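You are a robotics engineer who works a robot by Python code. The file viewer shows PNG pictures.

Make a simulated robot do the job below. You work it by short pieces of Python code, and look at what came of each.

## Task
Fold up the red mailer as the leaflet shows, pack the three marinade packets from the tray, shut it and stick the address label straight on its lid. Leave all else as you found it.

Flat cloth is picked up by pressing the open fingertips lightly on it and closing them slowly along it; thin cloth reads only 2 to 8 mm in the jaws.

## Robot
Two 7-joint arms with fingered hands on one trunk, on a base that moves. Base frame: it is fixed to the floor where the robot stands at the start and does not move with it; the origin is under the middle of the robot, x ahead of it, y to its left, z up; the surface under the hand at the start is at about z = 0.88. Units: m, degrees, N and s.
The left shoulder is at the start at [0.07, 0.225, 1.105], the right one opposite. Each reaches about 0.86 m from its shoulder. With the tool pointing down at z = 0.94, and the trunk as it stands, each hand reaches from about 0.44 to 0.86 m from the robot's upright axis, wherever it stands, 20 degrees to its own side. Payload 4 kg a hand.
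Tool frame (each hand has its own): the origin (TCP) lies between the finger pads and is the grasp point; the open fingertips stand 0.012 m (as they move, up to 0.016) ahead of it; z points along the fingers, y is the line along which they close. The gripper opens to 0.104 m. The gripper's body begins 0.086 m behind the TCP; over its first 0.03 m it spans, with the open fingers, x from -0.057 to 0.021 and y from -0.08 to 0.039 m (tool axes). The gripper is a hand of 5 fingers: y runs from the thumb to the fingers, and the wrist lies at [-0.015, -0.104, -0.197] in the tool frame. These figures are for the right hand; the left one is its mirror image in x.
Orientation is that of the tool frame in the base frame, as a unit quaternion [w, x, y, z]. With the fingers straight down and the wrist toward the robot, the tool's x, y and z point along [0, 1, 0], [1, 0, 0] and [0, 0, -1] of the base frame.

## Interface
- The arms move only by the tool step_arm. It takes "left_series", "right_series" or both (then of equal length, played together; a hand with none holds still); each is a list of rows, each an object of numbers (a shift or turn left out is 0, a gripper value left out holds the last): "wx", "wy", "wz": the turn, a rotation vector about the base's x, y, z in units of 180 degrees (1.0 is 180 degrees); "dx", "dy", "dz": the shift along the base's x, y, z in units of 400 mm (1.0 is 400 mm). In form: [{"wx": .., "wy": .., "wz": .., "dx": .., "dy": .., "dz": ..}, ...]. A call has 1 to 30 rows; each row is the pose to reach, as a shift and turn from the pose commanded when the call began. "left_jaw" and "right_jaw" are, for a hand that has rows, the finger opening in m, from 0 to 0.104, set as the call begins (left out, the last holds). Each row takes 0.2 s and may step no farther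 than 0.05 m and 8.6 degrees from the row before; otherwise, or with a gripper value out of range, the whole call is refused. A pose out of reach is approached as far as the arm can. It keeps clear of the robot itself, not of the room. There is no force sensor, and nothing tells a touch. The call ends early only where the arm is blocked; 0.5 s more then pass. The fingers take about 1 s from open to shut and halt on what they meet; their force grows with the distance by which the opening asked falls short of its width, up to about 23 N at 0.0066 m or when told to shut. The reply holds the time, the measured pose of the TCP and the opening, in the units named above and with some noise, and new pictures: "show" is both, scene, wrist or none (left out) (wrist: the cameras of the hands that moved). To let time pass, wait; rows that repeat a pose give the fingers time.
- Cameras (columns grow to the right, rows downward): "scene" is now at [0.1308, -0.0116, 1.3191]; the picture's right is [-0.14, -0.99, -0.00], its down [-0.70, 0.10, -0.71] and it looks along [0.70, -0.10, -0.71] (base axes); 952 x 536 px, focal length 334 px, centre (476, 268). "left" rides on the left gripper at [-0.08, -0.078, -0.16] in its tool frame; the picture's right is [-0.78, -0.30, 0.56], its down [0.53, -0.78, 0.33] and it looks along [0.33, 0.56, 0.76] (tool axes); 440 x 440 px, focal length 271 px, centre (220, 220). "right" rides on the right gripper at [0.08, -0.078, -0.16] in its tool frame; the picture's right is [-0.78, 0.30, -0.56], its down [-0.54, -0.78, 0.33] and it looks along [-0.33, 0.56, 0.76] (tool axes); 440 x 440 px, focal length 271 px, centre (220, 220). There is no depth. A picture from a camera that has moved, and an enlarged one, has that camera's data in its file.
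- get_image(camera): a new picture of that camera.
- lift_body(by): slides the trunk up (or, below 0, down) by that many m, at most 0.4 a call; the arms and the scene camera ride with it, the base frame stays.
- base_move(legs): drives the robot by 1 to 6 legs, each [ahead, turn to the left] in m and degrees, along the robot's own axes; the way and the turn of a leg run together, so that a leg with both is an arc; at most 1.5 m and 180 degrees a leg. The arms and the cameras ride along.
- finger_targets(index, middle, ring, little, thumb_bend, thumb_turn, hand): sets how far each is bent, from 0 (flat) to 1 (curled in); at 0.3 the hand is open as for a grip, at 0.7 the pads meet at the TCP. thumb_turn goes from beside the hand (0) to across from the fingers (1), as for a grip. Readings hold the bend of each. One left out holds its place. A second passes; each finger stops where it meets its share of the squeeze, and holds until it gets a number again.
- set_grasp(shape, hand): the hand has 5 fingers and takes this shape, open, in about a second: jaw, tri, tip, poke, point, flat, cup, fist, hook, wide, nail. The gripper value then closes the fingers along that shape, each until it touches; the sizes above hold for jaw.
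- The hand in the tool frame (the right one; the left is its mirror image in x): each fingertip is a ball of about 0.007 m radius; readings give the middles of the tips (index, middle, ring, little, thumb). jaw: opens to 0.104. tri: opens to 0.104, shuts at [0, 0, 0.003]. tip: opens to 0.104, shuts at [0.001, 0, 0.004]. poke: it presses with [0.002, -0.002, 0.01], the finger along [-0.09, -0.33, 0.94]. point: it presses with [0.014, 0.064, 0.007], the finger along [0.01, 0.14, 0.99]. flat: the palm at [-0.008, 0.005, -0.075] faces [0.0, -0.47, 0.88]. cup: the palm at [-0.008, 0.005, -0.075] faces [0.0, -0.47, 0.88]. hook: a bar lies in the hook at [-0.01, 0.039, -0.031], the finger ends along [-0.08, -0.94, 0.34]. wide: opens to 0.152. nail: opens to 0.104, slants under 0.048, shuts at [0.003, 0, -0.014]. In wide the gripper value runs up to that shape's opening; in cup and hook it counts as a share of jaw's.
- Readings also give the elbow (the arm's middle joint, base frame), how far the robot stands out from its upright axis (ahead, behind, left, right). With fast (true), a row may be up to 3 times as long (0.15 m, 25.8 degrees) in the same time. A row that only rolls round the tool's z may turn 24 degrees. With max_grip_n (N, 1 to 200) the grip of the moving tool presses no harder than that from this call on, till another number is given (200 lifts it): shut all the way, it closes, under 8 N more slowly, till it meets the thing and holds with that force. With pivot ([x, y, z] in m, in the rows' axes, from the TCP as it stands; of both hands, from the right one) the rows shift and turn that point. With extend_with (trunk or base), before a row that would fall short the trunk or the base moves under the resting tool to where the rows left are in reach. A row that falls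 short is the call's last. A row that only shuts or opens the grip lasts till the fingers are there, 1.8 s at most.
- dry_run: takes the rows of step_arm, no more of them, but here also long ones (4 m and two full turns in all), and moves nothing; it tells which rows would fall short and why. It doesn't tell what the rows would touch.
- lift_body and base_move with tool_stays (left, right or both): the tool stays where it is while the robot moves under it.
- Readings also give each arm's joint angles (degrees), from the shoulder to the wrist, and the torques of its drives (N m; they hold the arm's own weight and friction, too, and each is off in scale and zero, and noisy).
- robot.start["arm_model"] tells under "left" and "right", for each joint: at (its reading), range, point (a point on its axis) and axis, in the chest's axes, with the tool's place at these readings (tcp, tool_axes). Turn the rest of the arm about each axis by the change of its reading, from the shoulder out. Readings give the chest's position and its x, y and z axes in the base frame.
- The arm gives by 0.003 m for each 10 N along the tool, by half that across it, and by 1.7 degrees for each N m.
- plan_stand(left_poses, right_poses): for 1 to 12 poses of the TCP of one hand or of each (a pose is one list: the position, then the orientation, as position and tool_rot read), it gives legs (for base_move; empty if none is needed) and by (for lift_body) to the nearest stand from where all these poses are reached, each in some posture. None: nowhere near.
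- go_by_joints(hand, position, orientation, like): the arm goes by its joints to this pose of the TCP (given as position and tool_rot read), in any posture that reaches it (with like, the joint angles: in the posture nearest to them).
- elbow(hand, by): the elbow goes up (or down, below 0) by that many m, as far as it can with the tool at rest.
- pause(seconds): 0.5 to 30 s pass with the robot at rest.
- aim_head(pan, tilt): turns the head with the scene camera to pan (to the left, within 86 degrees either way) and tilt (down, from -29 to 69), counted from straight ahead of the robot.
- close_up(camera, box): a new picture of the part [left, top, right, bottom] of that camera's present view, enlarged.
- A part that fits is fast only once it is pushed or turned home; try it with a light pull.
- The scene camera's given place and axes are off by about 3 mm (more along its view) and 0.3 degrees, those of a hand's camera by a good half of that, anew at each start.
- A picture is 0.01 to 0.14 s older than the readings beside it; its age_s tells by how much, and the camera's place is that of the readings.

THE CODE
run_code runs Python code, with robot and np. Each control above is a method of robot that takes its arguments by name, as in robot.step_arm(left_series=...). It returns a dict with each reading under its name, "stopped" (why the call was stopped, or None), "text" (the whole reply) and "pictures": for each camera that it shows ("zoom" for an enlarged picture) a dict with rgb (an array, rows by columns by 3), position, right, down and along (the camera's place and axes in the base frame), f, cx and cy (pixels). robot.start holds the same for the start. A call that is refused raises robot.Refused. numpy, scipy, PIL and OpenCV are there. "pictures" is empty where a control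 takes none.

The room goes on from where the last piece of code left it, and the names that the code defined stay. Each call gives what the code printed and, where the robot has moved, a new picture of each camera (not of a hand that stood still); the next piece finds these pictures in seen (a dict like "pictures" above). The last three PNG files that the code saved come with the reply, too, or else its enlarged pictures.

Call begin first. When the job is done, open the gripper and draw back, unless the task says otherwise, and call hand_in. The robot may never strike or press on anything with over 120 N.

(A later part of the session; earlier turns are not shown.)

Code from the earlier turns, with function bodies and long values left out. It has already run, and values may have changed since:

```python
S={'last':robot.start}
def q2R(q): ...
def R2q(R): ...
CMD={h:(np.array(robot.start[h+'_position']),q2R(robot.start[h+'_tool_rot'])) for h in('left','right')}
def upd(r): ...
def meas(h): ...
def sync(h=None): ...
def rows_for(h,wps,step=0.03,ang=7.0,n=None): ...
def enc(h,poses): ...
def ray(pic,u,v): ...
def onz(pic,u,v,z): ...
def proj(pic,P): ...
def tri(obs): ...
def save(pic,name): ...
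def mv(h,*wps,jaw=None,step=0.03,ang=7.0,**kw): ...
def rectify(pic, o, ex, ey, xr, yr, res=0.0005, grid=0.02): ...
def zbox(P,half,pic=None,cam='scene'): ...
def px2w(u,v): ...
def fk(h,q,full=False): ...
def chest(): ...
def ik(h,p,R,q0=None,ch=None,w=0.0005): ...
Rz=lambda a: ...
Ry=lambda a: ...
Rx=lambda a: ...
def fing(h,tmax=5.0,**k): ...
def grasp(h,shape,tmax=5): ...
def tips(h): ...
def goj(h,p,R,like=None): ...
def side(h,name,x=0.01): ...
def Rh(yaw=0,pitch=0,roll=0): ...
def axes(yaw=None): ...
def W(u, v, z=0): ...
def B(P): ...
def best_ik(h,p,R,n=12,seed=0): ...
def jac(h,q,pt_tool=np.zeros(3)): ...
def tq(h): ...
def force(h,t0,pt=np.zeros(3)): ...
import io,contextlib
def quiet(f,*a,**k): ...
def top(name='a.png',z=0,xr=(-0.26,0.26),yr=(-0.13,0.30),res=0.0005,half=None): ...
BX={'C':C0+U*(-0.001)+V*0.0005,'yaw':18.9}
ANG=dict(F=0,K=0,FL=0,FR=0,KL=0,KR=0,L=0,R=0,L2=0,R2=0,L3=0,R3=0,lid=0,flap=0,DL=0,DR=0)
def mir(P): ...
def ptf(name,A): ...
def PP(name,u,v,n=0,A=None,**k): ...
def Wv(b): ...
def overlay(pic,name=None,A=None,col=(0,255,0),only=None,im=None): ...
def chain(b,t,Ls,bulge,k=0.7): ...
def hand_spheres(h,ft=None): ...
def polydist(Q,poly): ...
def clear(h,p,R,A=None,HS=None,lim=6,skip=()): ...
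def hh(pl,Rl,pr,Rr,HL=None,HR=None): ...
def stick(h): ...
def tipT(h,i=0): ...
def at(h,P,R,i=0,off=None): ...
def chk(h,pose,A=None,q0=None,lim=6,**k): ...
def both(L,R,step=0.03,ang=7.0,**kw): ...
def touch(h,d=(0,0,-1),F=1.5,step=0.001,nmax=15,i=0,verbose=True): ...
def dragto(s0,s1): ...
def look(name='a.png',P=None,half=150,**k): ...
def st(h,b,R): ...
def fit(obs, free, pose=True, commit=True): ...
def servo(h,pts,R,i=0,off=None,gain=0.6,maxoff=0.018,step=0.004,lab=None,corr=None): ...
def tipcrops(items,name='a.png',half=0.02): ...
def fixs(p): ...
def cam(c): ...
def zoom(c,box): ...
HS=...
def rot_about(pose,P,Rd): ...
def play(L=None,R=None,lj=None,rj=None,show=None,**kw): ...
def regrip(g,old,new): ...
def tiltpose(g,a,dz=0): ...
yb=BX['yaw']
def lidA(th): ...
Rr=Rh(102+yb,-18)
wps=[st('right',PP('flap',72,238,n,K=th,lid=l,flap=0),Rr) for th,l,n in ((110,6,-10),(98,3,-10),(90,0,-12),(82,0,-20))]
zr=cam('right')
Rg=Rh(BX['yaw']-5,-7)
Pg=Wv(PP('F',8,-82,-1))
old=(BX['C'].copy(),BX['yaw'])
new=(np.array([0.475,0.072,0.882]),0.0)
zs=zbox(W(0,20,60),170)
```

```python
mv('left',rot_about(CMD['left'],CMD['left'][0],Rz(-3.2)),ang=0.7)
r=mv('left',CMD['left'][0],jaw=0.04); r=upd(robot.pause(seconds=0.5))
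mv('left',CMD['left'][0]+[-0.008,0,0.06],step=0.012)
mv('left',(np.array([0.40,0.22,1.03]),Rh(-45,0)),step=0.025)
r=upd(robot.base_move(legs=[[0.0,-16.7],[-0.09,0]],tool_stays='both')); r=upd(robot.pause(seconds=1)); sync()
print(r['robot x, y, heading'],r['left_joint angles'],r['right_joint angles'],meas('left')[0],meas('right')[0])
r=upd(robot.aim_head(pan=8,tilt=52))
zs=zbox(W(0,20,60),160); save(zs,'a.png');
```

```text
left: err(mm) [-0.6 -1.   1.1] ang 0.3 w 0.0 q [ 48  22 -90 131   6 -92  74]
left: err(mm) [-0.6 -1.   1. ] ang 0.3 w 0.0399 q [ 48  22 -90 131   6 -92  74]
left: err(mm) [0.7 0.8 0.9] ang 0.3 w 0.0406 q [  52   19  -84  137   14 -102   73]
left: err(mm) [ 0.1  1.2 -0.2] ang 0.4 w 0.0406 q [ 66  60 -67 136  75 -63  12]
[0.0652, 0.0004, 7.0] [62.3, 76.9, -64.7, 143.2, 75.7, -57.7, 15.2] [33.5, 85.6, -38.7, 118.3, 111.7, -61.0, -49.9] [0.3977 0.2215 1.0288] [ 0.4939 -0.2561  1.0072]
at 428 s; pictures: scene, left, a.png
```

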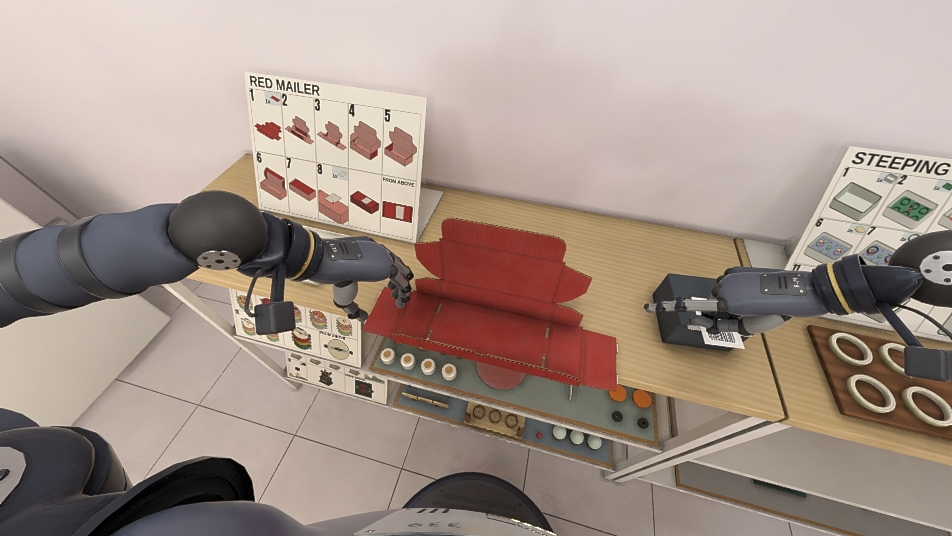

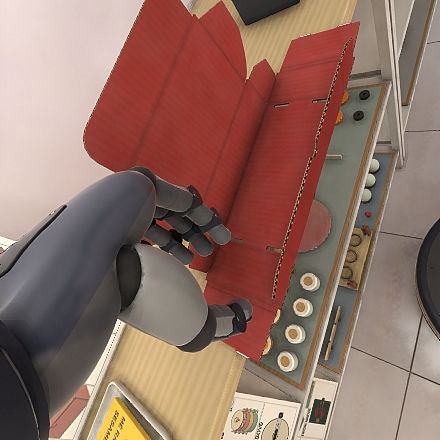

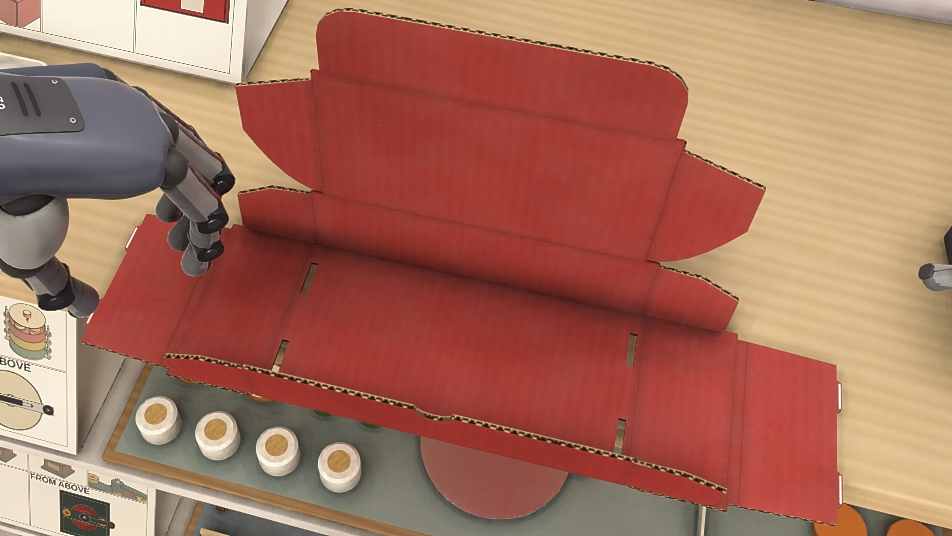

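```python
r=upd(robot.base_move(legs=[[-0.10,0],[0.0,-7]])); r=upd(robot.pause(seconds=1)); sync()
print(r['robot x, y, heading'],meas('left')[0],meas('right')[0])
mv('left',(np.array([0.42,0.30,1.05]),Rh(-60,0)),jaw=0.104)
mv('right',(np.array([0.42,-0.22,1.02]),Rh(70,0)))
r=upd(robot.aim_head(pan=8,tilt=50))
zs=zbox(W(0,20,60),150); save(zs,'a.png');
```

```text
[-0.0343, -0.011, -0.1] [0.3233 0.1652 1.0294] [ 0.3594 -0.3202  1.0065]
left: err(mm) [-1.3 -0.6 -0.6] ang 0.3 w 0.0963 q [ 63  80 -59 112 107 -64 -34]
right: err(mm) [-0.5  0.6  1.2] ang 0.2 w 0.0453 q [ 48  60 -42 116  91 -73 -25]
at 436 s; pictures: scene, right, left, a.png
```

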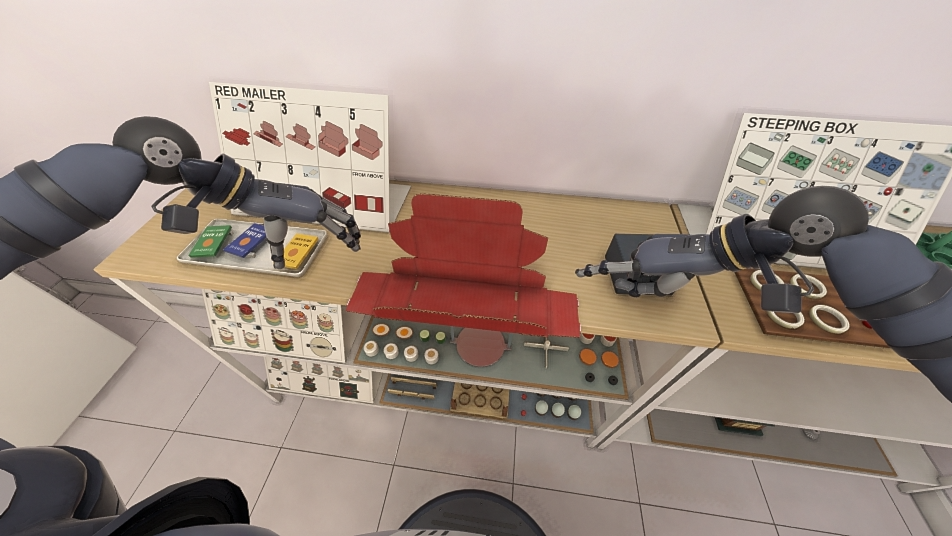

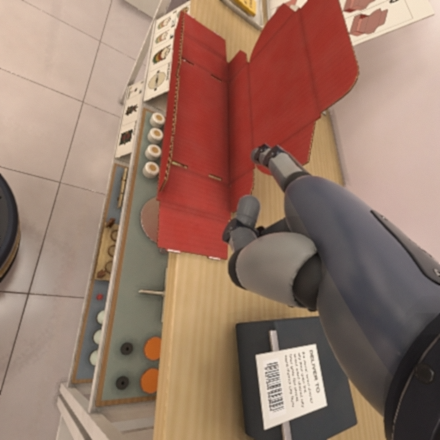

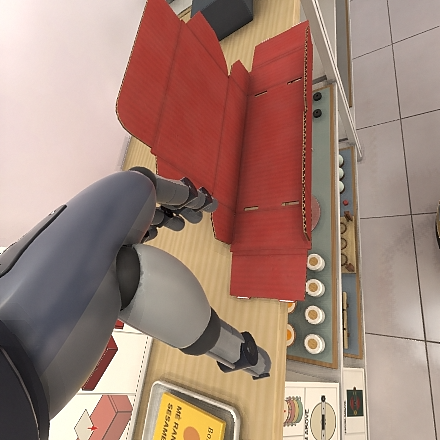

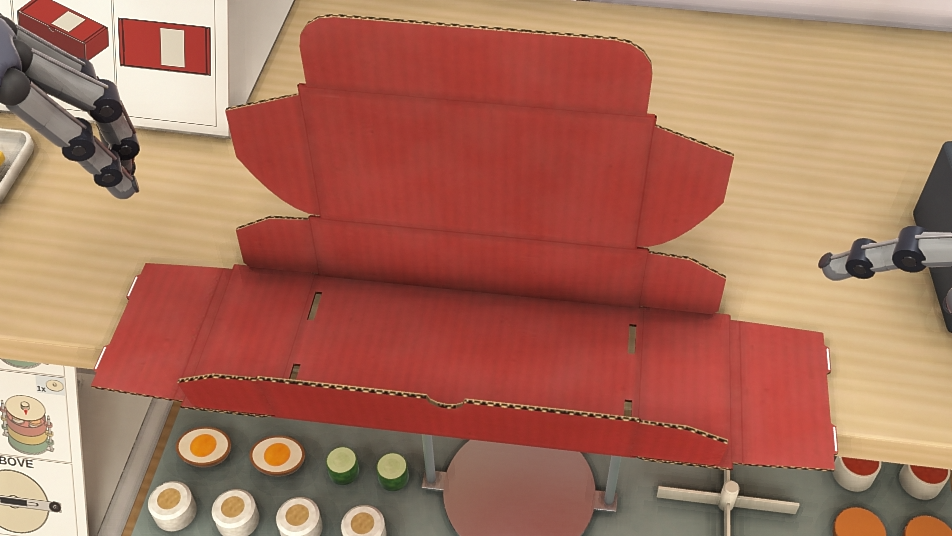

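```python
fit([(zs,'base',-106,29.5,315,306),(zs,'base',106,29.5,632,339),(zs,'R3',230,-50.5,834,467,0.5),(zs,'L3',-230,-50.5,93,386,0.5),(zs,'R3',230,50.5,823,333,0.5),(zs,'L3',-230,50.5,146,263,0.5),(zs,'DR',148.5,198,733,156),(zs,'DL',-148.5,198,227,109),(zs,'KR',161,95,725,277),(zs,'KL',-161,95,237,229),(zs,'FR',161,-95,727,441),(zs,'FL',-161,-95,178,381)],['F','K','lid'])
overlay(cam('left'),'b.png')
yb=BX['yaw']; Rpin=Rh(-90+yb,-1)
chk('left',(W(-5,-7,11),Rpin),dict(F=119),lim=15)
Rr=Rh(20+yb,-15)
for th in [85,119]:
    ps=st('right',PP('F',25,-101,-9.5,F=th),Rr); chk('right',ps,dict(F=th),HS=HS['right','stick']); print(hh(W(-5,-7,11),Rpin,*ps))
```

```text
C [0.4728 0.0724 0.882 ] yaw 0.66 {'F': 81.4, 'K': 88.9, 'lid': -2.1} res 1.7
left ik 0.0 0.0 [ 59.  40. -73.  92.  94. -59. -48.] marg 52.0 {'base': ('th3', -1.0), 'F': ('idx1', 2.8), 'K': ('lit2', 10.3), 'lid': ('palm', 5.1), 'table': ('th3', 1.9)}
right ik 0.0 0.0 [  5.  19. -61. 129. -21. -76.  44.] marg 15.0 {'F': ('idx3', 1.1)}
(44.2, 'idx1', 'idx3')
right ik 0.0 0.0 [ 11.  20. -61. 126. -17. -76.  45.] marg 18.0 {'F': ('idx3', 1.1)}
(19.0, 'idx1', 'idx3')
at 438 s; pictures: b.png
```

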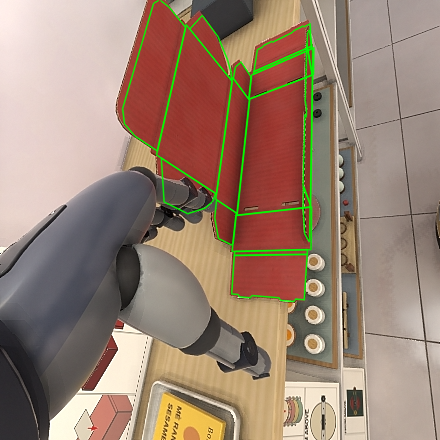

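```python
def pathchk(h,wps,A=None,hs=None,skip=(),lim=8):
    wps=[w if isinstance(w,tuple) else (w,None) for w in wps]; hs=hs or hand_spheres(h); res={}
    for p,R in rows_for(h,wps,0.008,4):
        for k,(n,d) in clear(h,p,R,A,HS=hs,lim=lim,skip=skip).items():
            if k not in res or d<res[k][1]: res[k]=(n,d)
    print(h,'path',res); return res
wp=[(W(-190,-25,140),Rpin),(W(-5,-12,100),Rpin),(W(-5,-7,16),Rpin)]
pathchk('left',wp); mv('left',*wp,step=0.02)
t0=tq('left')
for z in [10,6,3]:
    quiet(mv,'left',W(-5,-7,z),step=0.002); print(z,B(meas('left')[0]),force('left',t0).round(1))
Rr=Rh(30+yb,-15)
wp=[st('right',(170,-120,110),Rh(50,-8)),st('right',(40,-110,50),Rr),st('right',PP('F',26,-101,-16,F=81),Rr)]
pathchk('right',wp); mv('right',*wp,step=0.02)
ths=[90,100,110,117,122,123]
servo('right',[PP('F',26,-101,-9.5,F=t) for t in ths],Rr,lab=ths,gain=0.4)
ANG['F']=118
zs=zbox(W(0,0,40),120); overlay(zs,'a.png',only=['F','R3','L3','FR','FL']);
```

```text
left path {'lid': ('palm', 5.4), 'base': ('th3', 4.0), 'table': ('th3', 6.9)}
left: err(mm) [ 0.7  0.8 -2. ] ang 0.3 w 0.0963 q [ 59  40 -72  93  94 -60 -48]
10 [-6.2 -5.4 11.1] [0.1 2.1 4.3]
6 [-6.7 -6.6  8.8] [0.8 2.5 9.4]
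3 [-6.9 -6.4  8.9] [-0.6  4.3 14.6]
right path {}
STOPPED/SHORT ['right hand out of reach, approached as far as the arm can: row 8 (row 8: joint 4 at its end (1 is at the shoulder); short by 0.007 m and 1.0 degrees)']
right: err(mm) [ -15.7 -169.6   83.6] ang 21.8 w 0.0453 q [ 19  76 -44 144  52 -44  15]
90 tip [ 26.4 -68.7  53.9] err [-0.4  3.2 -9.4] F [ 5.  -0.2  2.7]
100 tip [ 26.2 -55.6  51.9] err [-0.2 -1.9 -6.4] F [ 5.9  1.8 -0.3]
110 tip [ 28.1 -53.2  39.2] err [-2.1  3.7  5.8] F [ 1.5  4.  -4.8]
117 tip [ 20.6 -51.8  35.4] err [5.4 7.8 8.5] F [ 0.7  3.3 -2.9]
122 tip [ 29.2 -38.8  41.8] err [-3.2 -1.4  0.9] F [ 2.8  2.  -2.3]
123 tip [ 26.5 -37.3  47.6] err [-0.5 -2.2 -5.2] F [ 1.4  4.  -4.5]
at 465 s; pictures: scene, right, left, a.png
```

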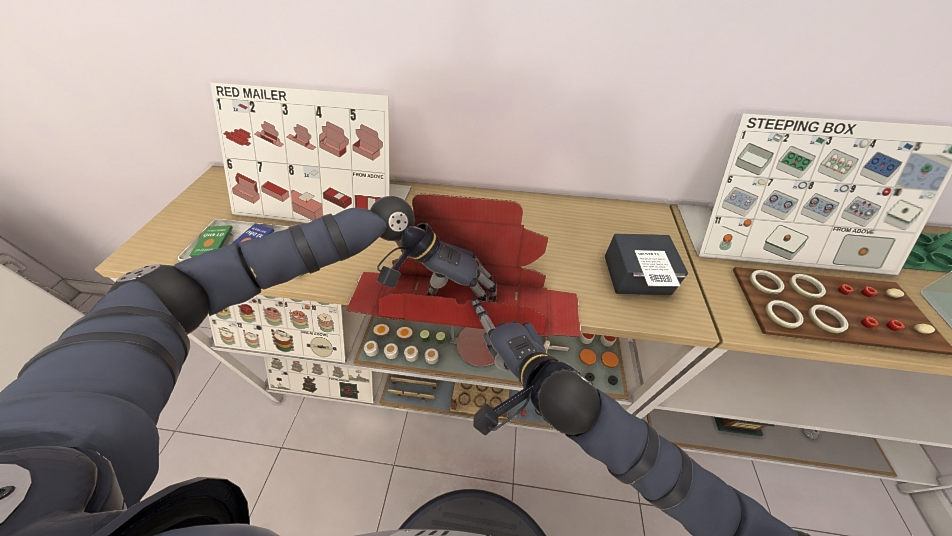

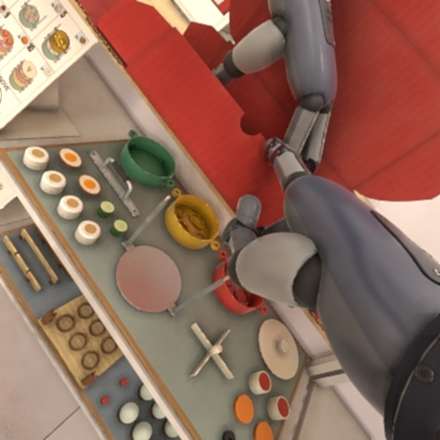

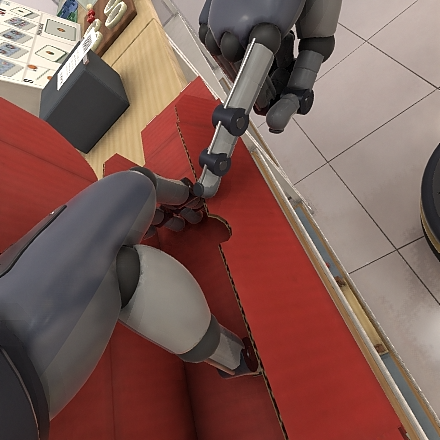

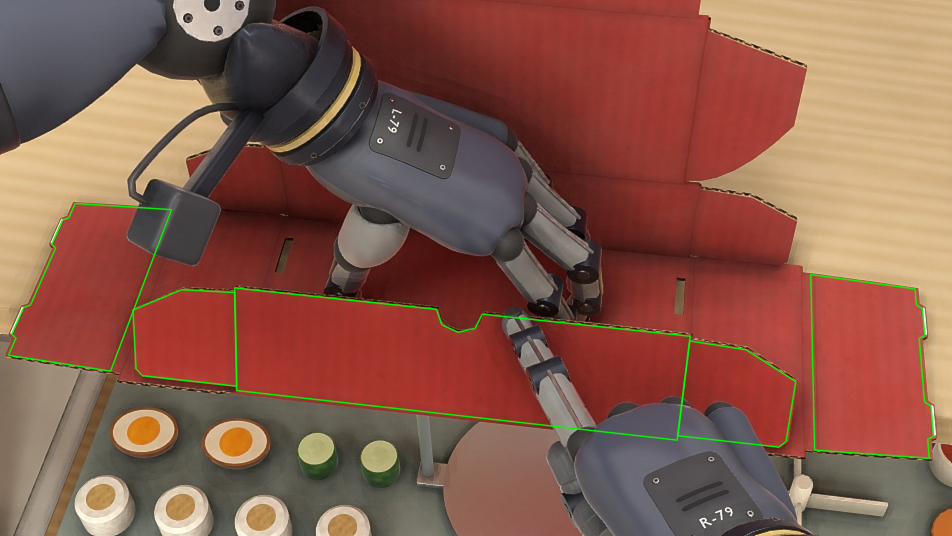

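```python
class Short(Exception): pass
_play2=play
def play(*a,**k):
    r=_play2(*a,**k)
    if r['stopped']: raise Short(r['stopped'])
    return r
def quiet(f,*a,**k):
    s=io.StringIO()
    try:
        with contextlib.redirect_stdout(s): return f(*a,**k)
    except Short:
        print(s.getvalue()); raise
quiet(mv,'right',CMD['right'][0]+[-0.025,-0.005,0.006],CMD['right'][0]+[-0.05,-0.02,0.0],step=0.008)
ANG['F']=89
zs=zbox(W(0,0,40),120); overlay(zs,'a.png',only=['F','R3','L3','FR','FL']); print(S['last']['right_joint angles'],tipT('right'))
overlay(cam('left'),'b.png',only=['F','R3','R','FR']);
```

```text
[5.5, 31.5, -57.2, 133.6, -9.1, -65.5, 39.0] [ 0.0103  0.095  -0.0233]
at 470 s; pictures: scene, right, a.png, b.png
```

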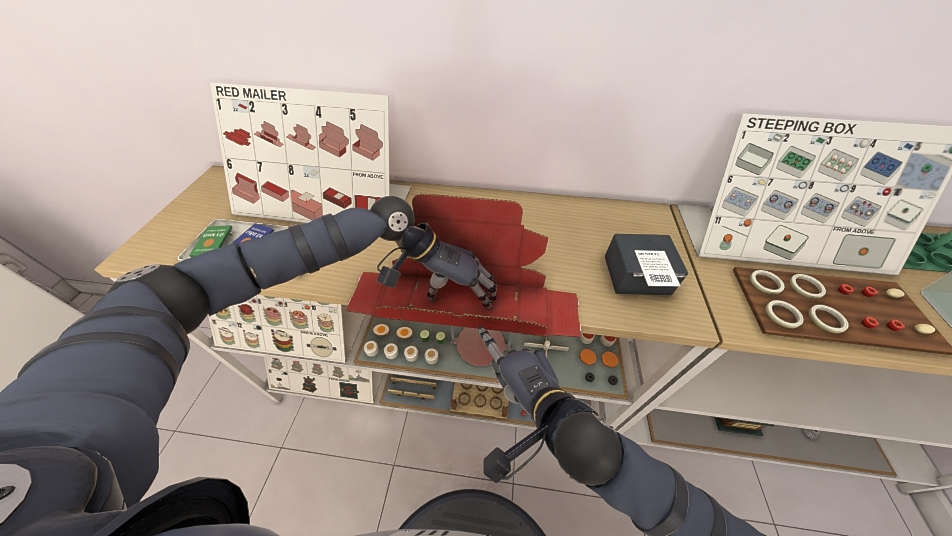

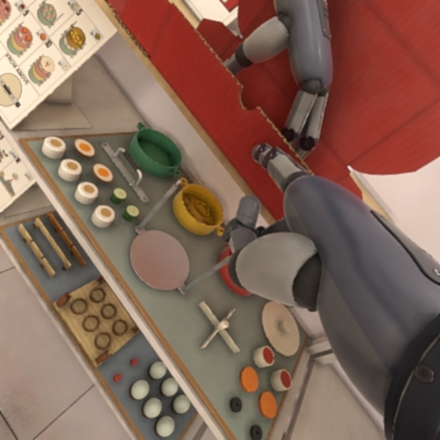

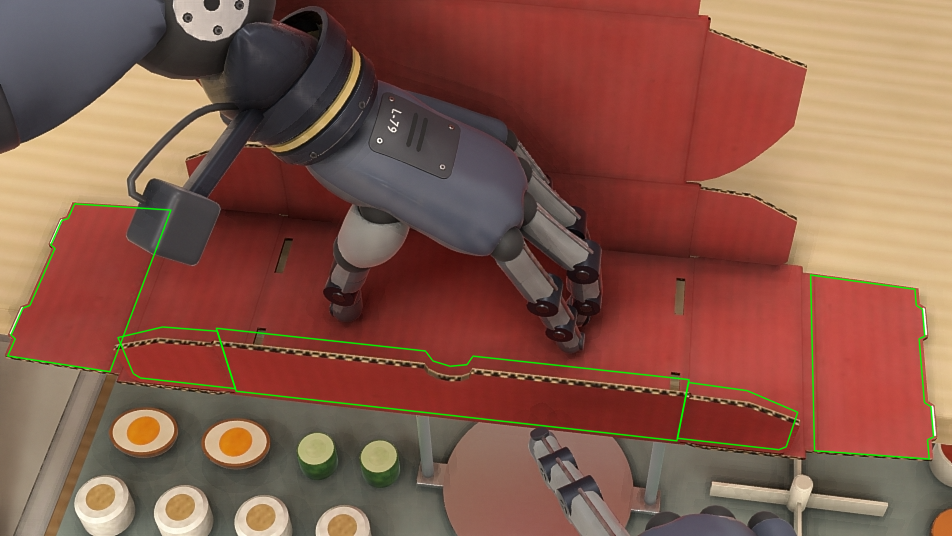

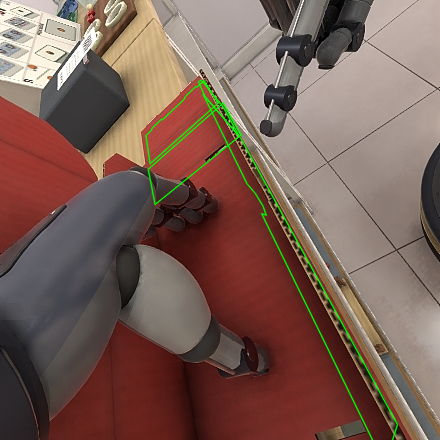

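```python
mv('left',W(-5,-7,20),W(-5,1,20),W(-5,1,12),W(-5,1,3),step=0.003)
print(clear('left',*meas('left'),dict(F=126),lim=12))
mv('right',CMD['right'][0]+[-0.02,0.0,0.0],step=0.01)
r=grasp('right','jaw'); r=mv('right',CMD['right'][0],jaw=0.104); print(r['right_fingertips'])
Rr=Rh(yb+2,-48); oM=tipT('right',1)
def jt(h,b,R,o): return at(h,Wv(b),R,off=o)
for th in [80,125]:
    ps=jt('right',PP('F',32,-101,-9.5,F=th),Rr,oM); chk('right',ps,dict(F=th)); print(hh(*meas('left'),*ps))
wp=[jt('right',PP('F',32,-101,-22,F=81),Rr,oM)]
pathchk('right',wp,dict(F=82)); print(robot.dry_run(right_series=enc('right',rows_for('right',wp,0.01,4)))['text'])
```

```text
left: err(mm) [0.1 0.6 7.2] ang 0.7 w 0.1006 q [ 58  39 -72  90  94 -60 -50]
{'base': ('th3', -1.5), 'F': ('idx1', 5.0), 'K': ('lit2', 2.3), 'lid': ('palm', -2.7), 'table': ('th3', 1.4)}
right: err(mm) [-0.4 -0.8 -2.1] ang 0.4 w 0.0457 q [  2  32 -58 136 -13 -66  40]
right: err(mm) [-0.5 -0.2 -2.2] ang 0.4 w 0.1036 q [  2  32 -58 136 -13 -66  40]
[[0.006, 0.0593, 0.0034], [-0.0106, 0.0589, 0.0036], [-0.0281, 0.0607, 0.0011], [-0.0421, 0.0555, -0.018], [-0.0002, -0.0604, 0.0022]]
right ik 0.0 0.0 [  6.  11. -77. 106. -74. -76.  81.] marg 34.0 {'F': ('rng3', 0.6)}
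(50.7, 'idx1', 'mid3')
right ik 0.0 0.0 [  9.  10. -74. 104. -71. -73.  82.] marg 33.0 {'F': ('mid3', 1.1)}
(16.3, 'idx1', 'mid3')
right path {}
every row is in reach
right fingertips at the last pose, as now bent (base frame): [[0.387, 0.055, 0.923], [0.389, 0.038, 0.922], [0.388, 0.021, 0.925], [0.371, 0.006, 0.933], [0.308, 0.045, 0.834]]
at 479 s; pictures: scene, right, left
```

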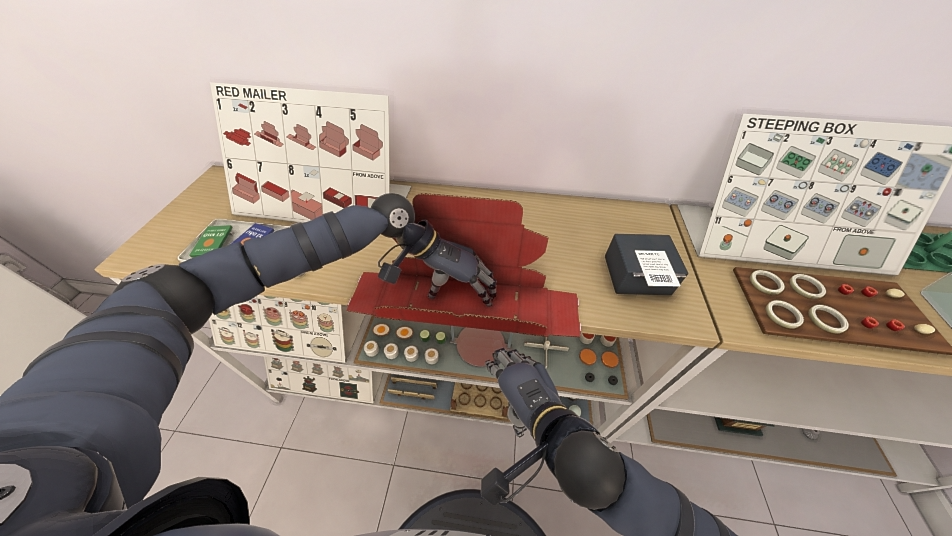

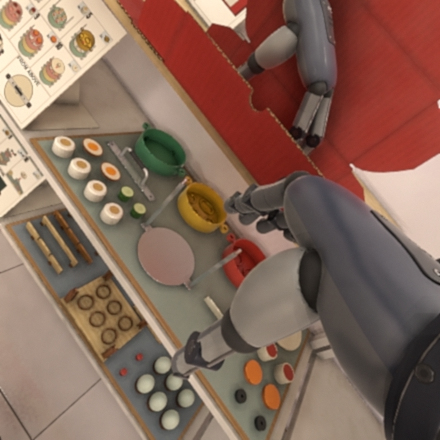

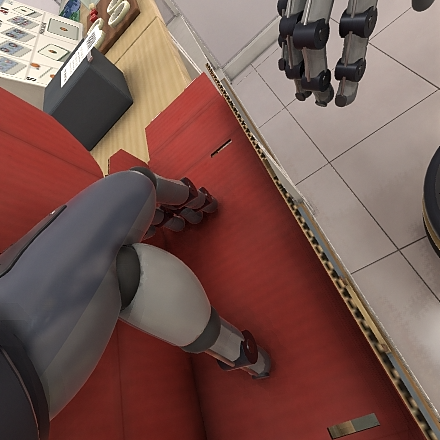

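```python
mv('right',*wp,step=0.01,ang=4)
ths=[85,97,108,116,121,124]
servo('right',[PP('F',32,-101,-9.5,F=t) for t in ths],Rr,i=1,off=oM,lab=ths,gain=0.5,maxoff=0.01)
ANG['F']=124; r=upd(robot.pause(seconds=2))
overlay(cam('left'),'b.png',only=['F','R3','R','FR']);
quiet(mv,'right',*[jt('right',PP('F',32,-101,n,F=t),Rr,oM) for t,n in[(110,-9.5),(95,-10),(85,-14),(80,-28)]],step=0.006)
ANG['F']=89
zs=zbox(W(0,0,40),120); overlay(zs,'a.png',only=['F','R3','L3','FR','FL'])
overlay(cam('left'),'c.png',only=['F','R3','R','FR']);
```

```text
right: err(mm) [-0.5  0.4 -0.3] ang 0.3 w 0.1036 q [ -8   6 -65 106 -86 -62  79]
85 tip [ 33.  -69.9  43.7] err [-1.   0.5 -0.2] F [-1.9  0.  -0.3]
97 tip [ 31.7 -60.5  43.6] err [0.3 0.6 1.7] F [-4.4 -0.3 -1. ]
108 tip [ 32.4 -50.9  44.8] err [-0.4 -0.2  0.4] F [-7.6 -0.7  0.1]
116 tip [ 32.4 -45.3  43.3] err [-0.4  0.5  0.8] F [-8.5 -0.7 -0.1]
121 tip [ 33.6 -42.6  42.9] err [-1.6  1.6  0.1] F [-8.7 -1.5 -0.3]
124 tip [ 31.2 -38.1  47.6] err [ 0.8 -0.6 -5.5] F [-8.7 -1.3  0.5]
at 494 s; pictures: scene, right, left, b.png, a.png, c.png
```

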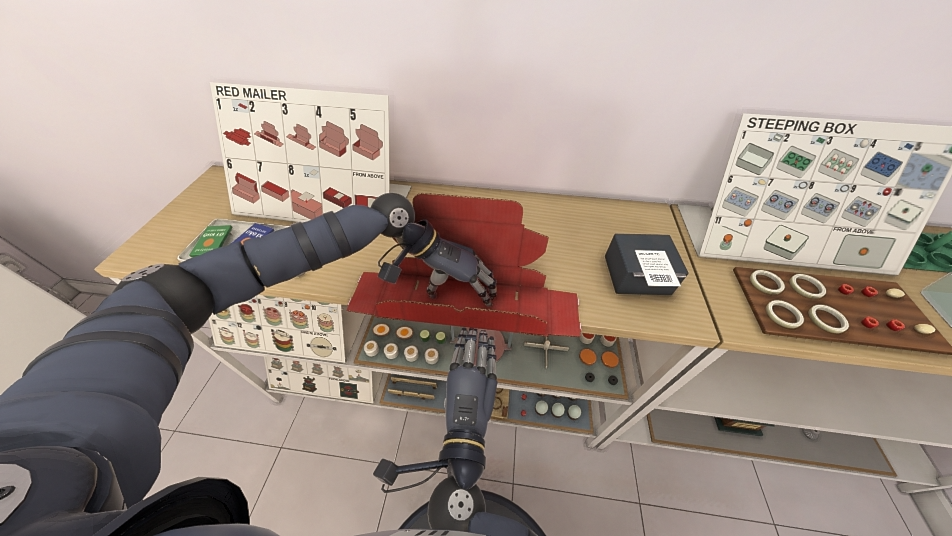

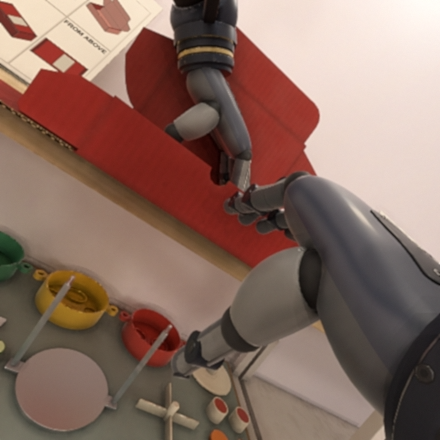

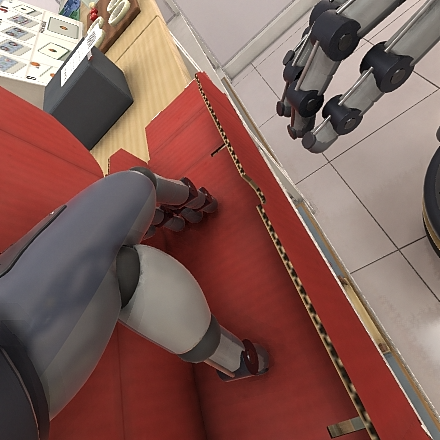

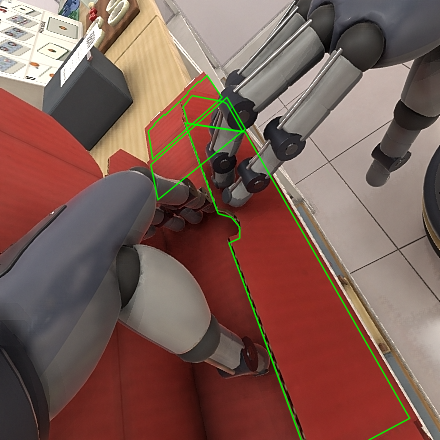

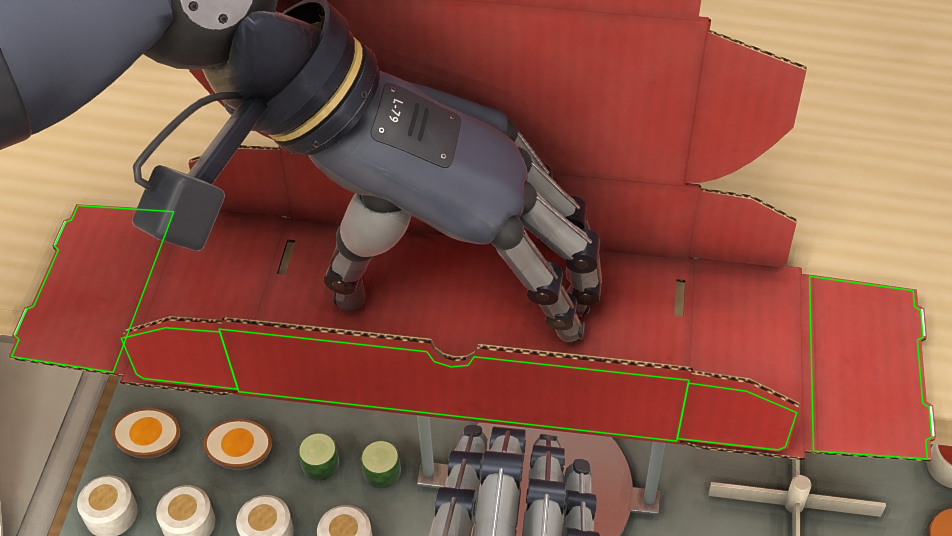

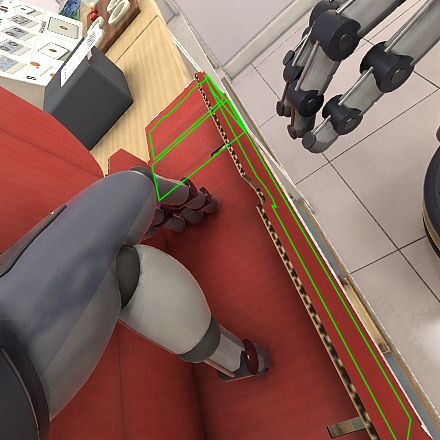

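```python
r=upd(robot.pause(seconds=25))
ANG['F']=96
zs=zbox(W(0,0,40),120); overlay(zs,'a.png',only=['F','R3','L3','FR','FL','KR','DR'])
overlay(cam('left'),'c.png',only=['F','R3','R','FR']);
```

```text
at 522 s; pictures: scene, a.png, c.png
```

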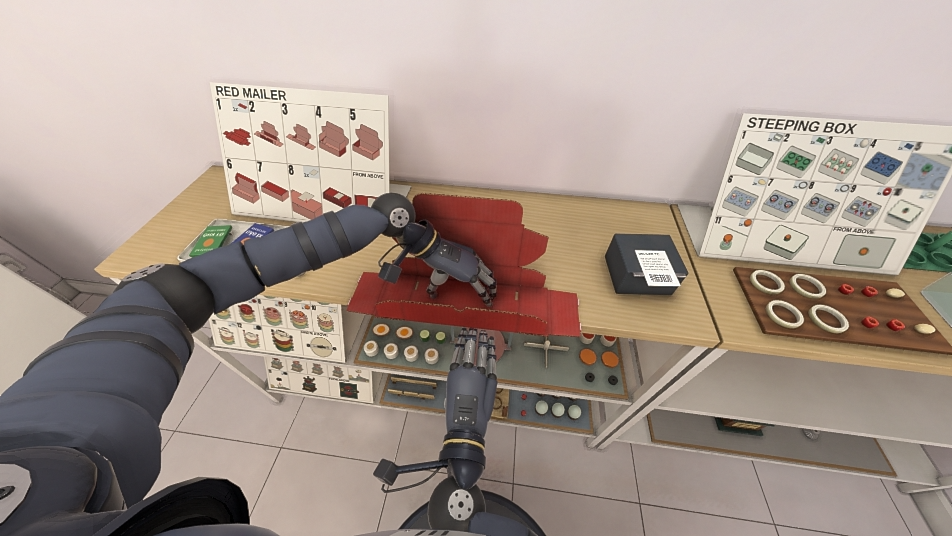

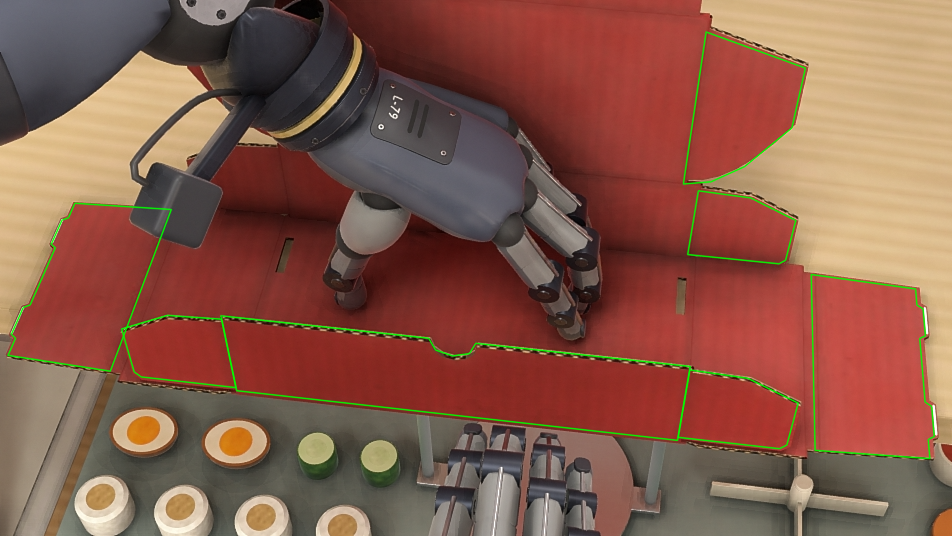

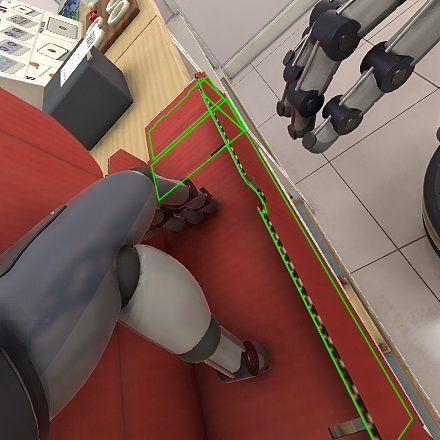

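```python
Rr=Rh(yb+4,-8)
wp=[jt('right',(60,-95,85),Rh(yb+4,-30),oM),jt('right',(92,-60,90),Rr,oM),jt('right',(92,-33,72),Rr,oM),jt('right',PP('F',92,-101,12,F=96),Rr,oM)]
pathchk('right',wp); print([hh(*meas('left'),*w) for w in wp]); print(robot.dry_run(right_series=enc('right',rows_for('right',wp,0.015,5)))['text'])
```

```text
right path {'F': ('idx2', -5.8), 'FR': ('rng2', -0.0)}
[(69.8, 'palm', 'idx3'), (54.8, 'idx1', 'idx3'), (34.2, 'idx1', 'idx3'), (32.6, 'idx2', 'idx3')]
right hand would fall short: row 5, 6, 7, 8, 9, 10, 11, 12 (row 5: the arm would meet the robot's body; short by 0.012 m and 3.0 degrees; another posture of the arm reaches the last pose; with extend_with the robot looks for a place from which the rows are in reach)
right fingertips at the last pose, as now bent (base frame): [[0.434, -0.005, 0.925], [0.435, -0.022, 0.924], [0.437, -0.039, 0.927], [0.431, -0.054, 0.947], [0.316, -0.02, 0.909]]
at 524 s; pictures: scene
```

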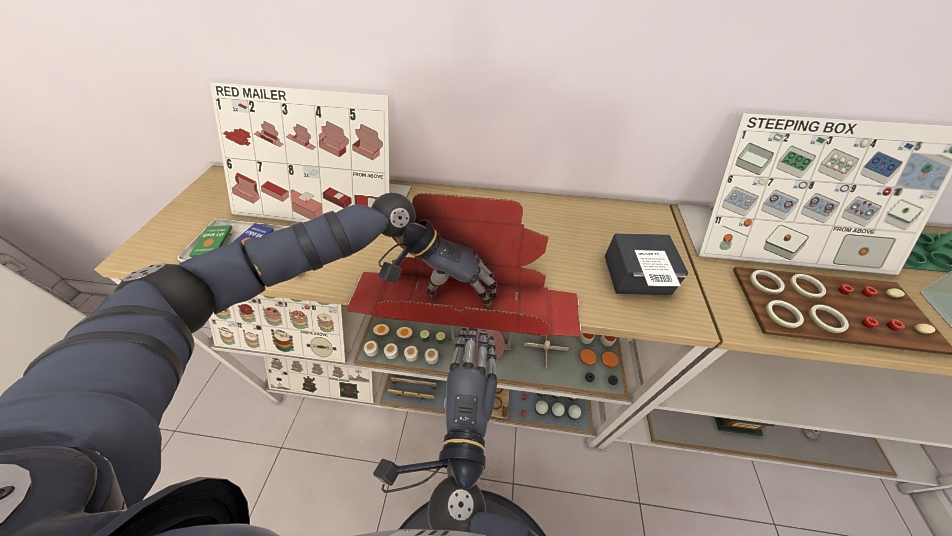

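```python
print(S['last']['right_elbow'])
r=upd(robot.elbow(hand='right',by=0.08)); print(r['right_elbow'],r['right_joint angles'],meas('right')[0]-CMD['right'][0])
wp[-1]=jt('right',PP('F',92,-103,19,F=96),Rr,oM)
def dry(h,wp,step=0.02,ang=6):
    wp=[w if isinstance(w,tuple) else (w,None) for w in wp]
    P=rows_for(h,wp,step,ang)
    if len(P)>30: P=[P[int(i)] for i in np.linspace(0,len(P)-1,30).round()]
    t=robot.dry_run(**{h+'_series':enc(h,P)})['text'].split('\n')[0]; print(t); return 'every row' in t
pathchk('right',wp)
if dry('right',wp):
    mv('right',*wp,step=0.015,ang=5)
    for th in [90,82,75]:
        quiet(mv,'right',jt('right',PP('F',92,-103,13,F=th),Rr,oM),step=0.003); print(th,B(tips('right')[1]))
    ANG['F']=75
    overlay(cam('left'),'c.png',only=['F','R3','R','FR']);
```

```text
[-0.0093, -0.2613, 0.917]
[0.2496, -0.2559, 0.9938] [43.0, 6.0, -117.2, 106.5, -45.7, -113.1, 102.2] [-0.0004 -0.0009 -0.0005]
right path {'F': ('idx2', 1.4), 'FR': ('rng2', 6.5)}
right hand would fall short: row 4, 5 (row 4: the arm would meet the robot's body; short by 0.013 m and 3.0 degrees; another posture of the arm reaches the last pose; with extend_with the robot looks for a place from which the rows are in reach)
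at 528 s; pictures: scene
```

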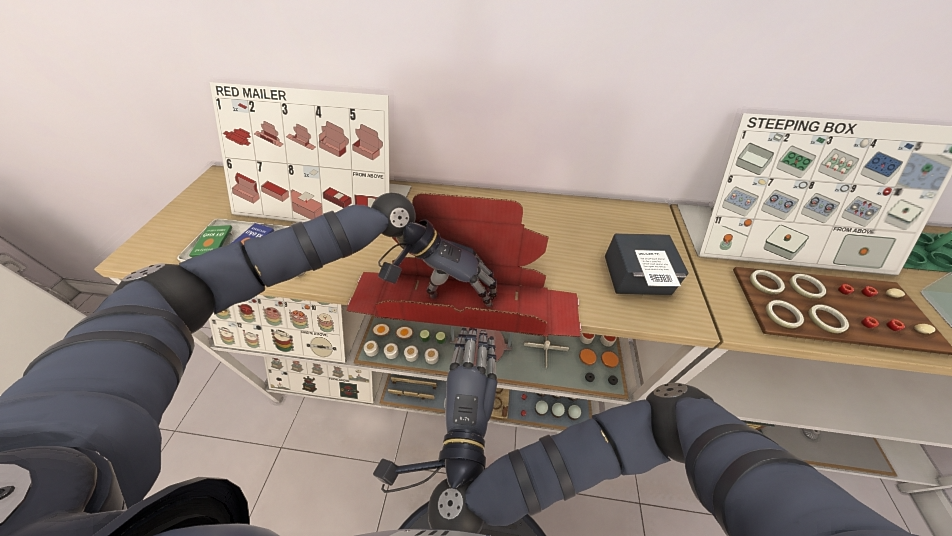

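```python
Rr=Rh(yb+12,-8)
wp=[jt('right',(130,-90,50),Rh(yb+22,-35),oM),jt('right',(130,-70,90),Rh(yb+18,-15),oM),jt('right',(92,-31,78),Rr,oM),jt('right',PP('F',92,-103,20,F=96),Rr,oM)]
pathchk('right',wp)
if dry('right',wp):
    mv('right',*wp,step=0.015,ang=5)
    for th in [90,82,75]:
        quiet(mv,'right',jt('right',PP('F',92,-103,16,F=th),Rr,oM),step=0.003); print(th,B(tips('right')[1]),clear('right',*meas('right'),dict(F=th)))
    ANG['F']=75
    overlay(cam('left'),'c.png',only=['F','R3','R','FR']);
```

```text
right path {'F': ('idx2', 0.1)}
every row is in reach
right: err(mm) [-0.8 -3.1 -0.7] ang 0.4 w 0.1039 q [ 65  28 -97 128  16 -89  90]
90 [ 92.6 -40.5  45.7] {'F': ('idx2', -2.7)}
82 [ 93.4 -46.9  46.9] {'F': ('idx2', 1.5)}
75 [ 92.2 -52.2  48.1] {'F': ('idx3', 4.8)}
at 538 s; pictures: scene, right, c.png
```

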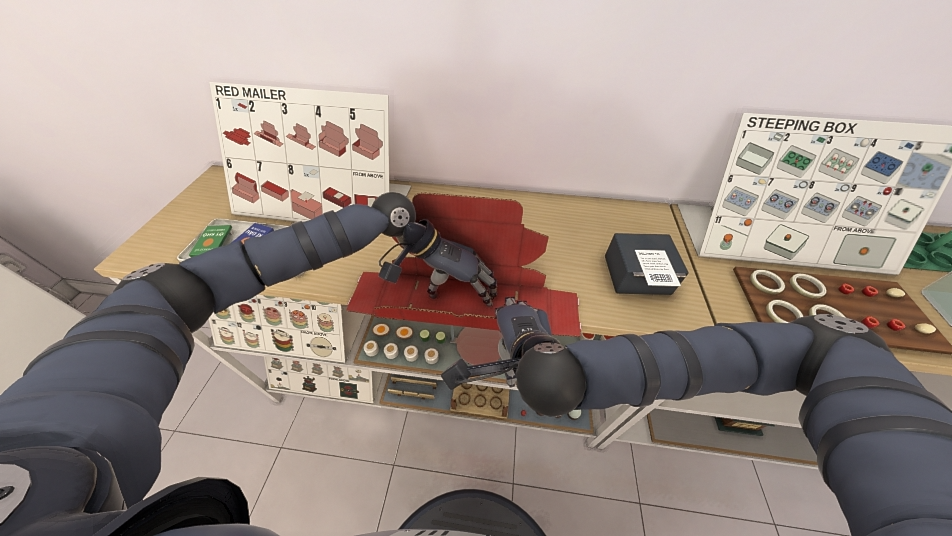

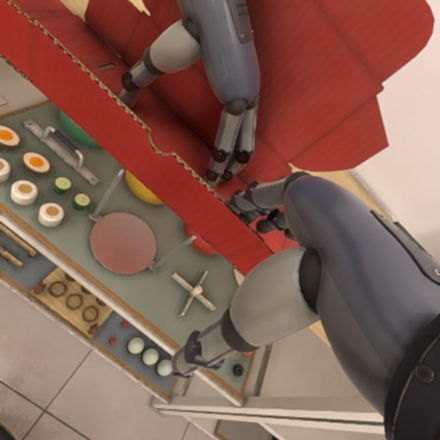

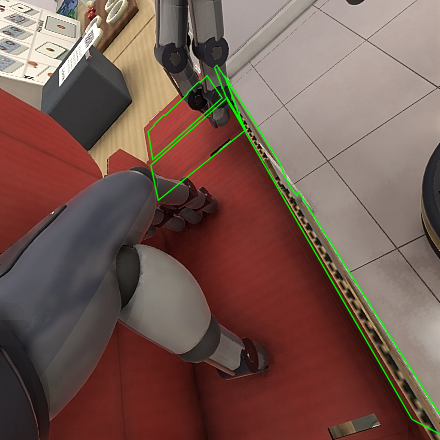

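```python
from scipy.ndimage import map_coordinates
def scan(pic,name,pan,a,b,rng,A=None):
    g=np.asarray(pic['rgb'])[...,1].astype(float); sc=[]; ths=np.arange(rng[0],rng[1],0.5)
    n=int(np.linalg.norm(np.array(b)-a)*2)
    for th in ths:
        AA=dict(A or ANG); AA[name]=th
        p0,p1=Wv(PP(pan,*a,-1.2,AA)),Wv(PP(pan,*b,-1.2,AA)); pts=np.array([proj(pic,p0+(p1-p0)*s) for s in np.linspace(0,1,n)])-0.5
        v=map_coordinates(g,[pts[:,1],pts[:,0]],order=1,mode='nearest'); sc.append(np.median(np.abs(v[3:]-v[:-3])))
    sc=np.convolve(sc,np.ones(3)/3,'same'); i=sc.argmax(); w=np.clip(sc-0.6*sc[i],0,None)*(np.abs(ths-ths[i])<5)
    return round(float((w*ths).sum()/w.sum()),1),round(float(sc[i]),1)
def measF(): return scan(cam('left'),'F','F',(-70,-113),(-15,-113),(60,110)),scan(zbox(W(0,0,40),120),'F','F',(-100,-113),(-15,-113),(60,110))
print(measF())
quiet(mv,'right',CMD['right'][0]+[-0.005,0,0],step=0.002); print(measF()); deep=CMD['right']
quiet(mv,'right',jt('right',PP('F',92,-103,22,F=96),Rr,oM),step=0.004); print(measF())
```

```text
((80.8, 37.6), (80.7, 41.4))
((74.2, 42.3), (73.7, 41.3))
((82.9, 44.1), (83.1, 38.7))
at 546 s; pictures: scene, right, 516_zoom.png, 520_zoom.png, 524_zoom.png
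```

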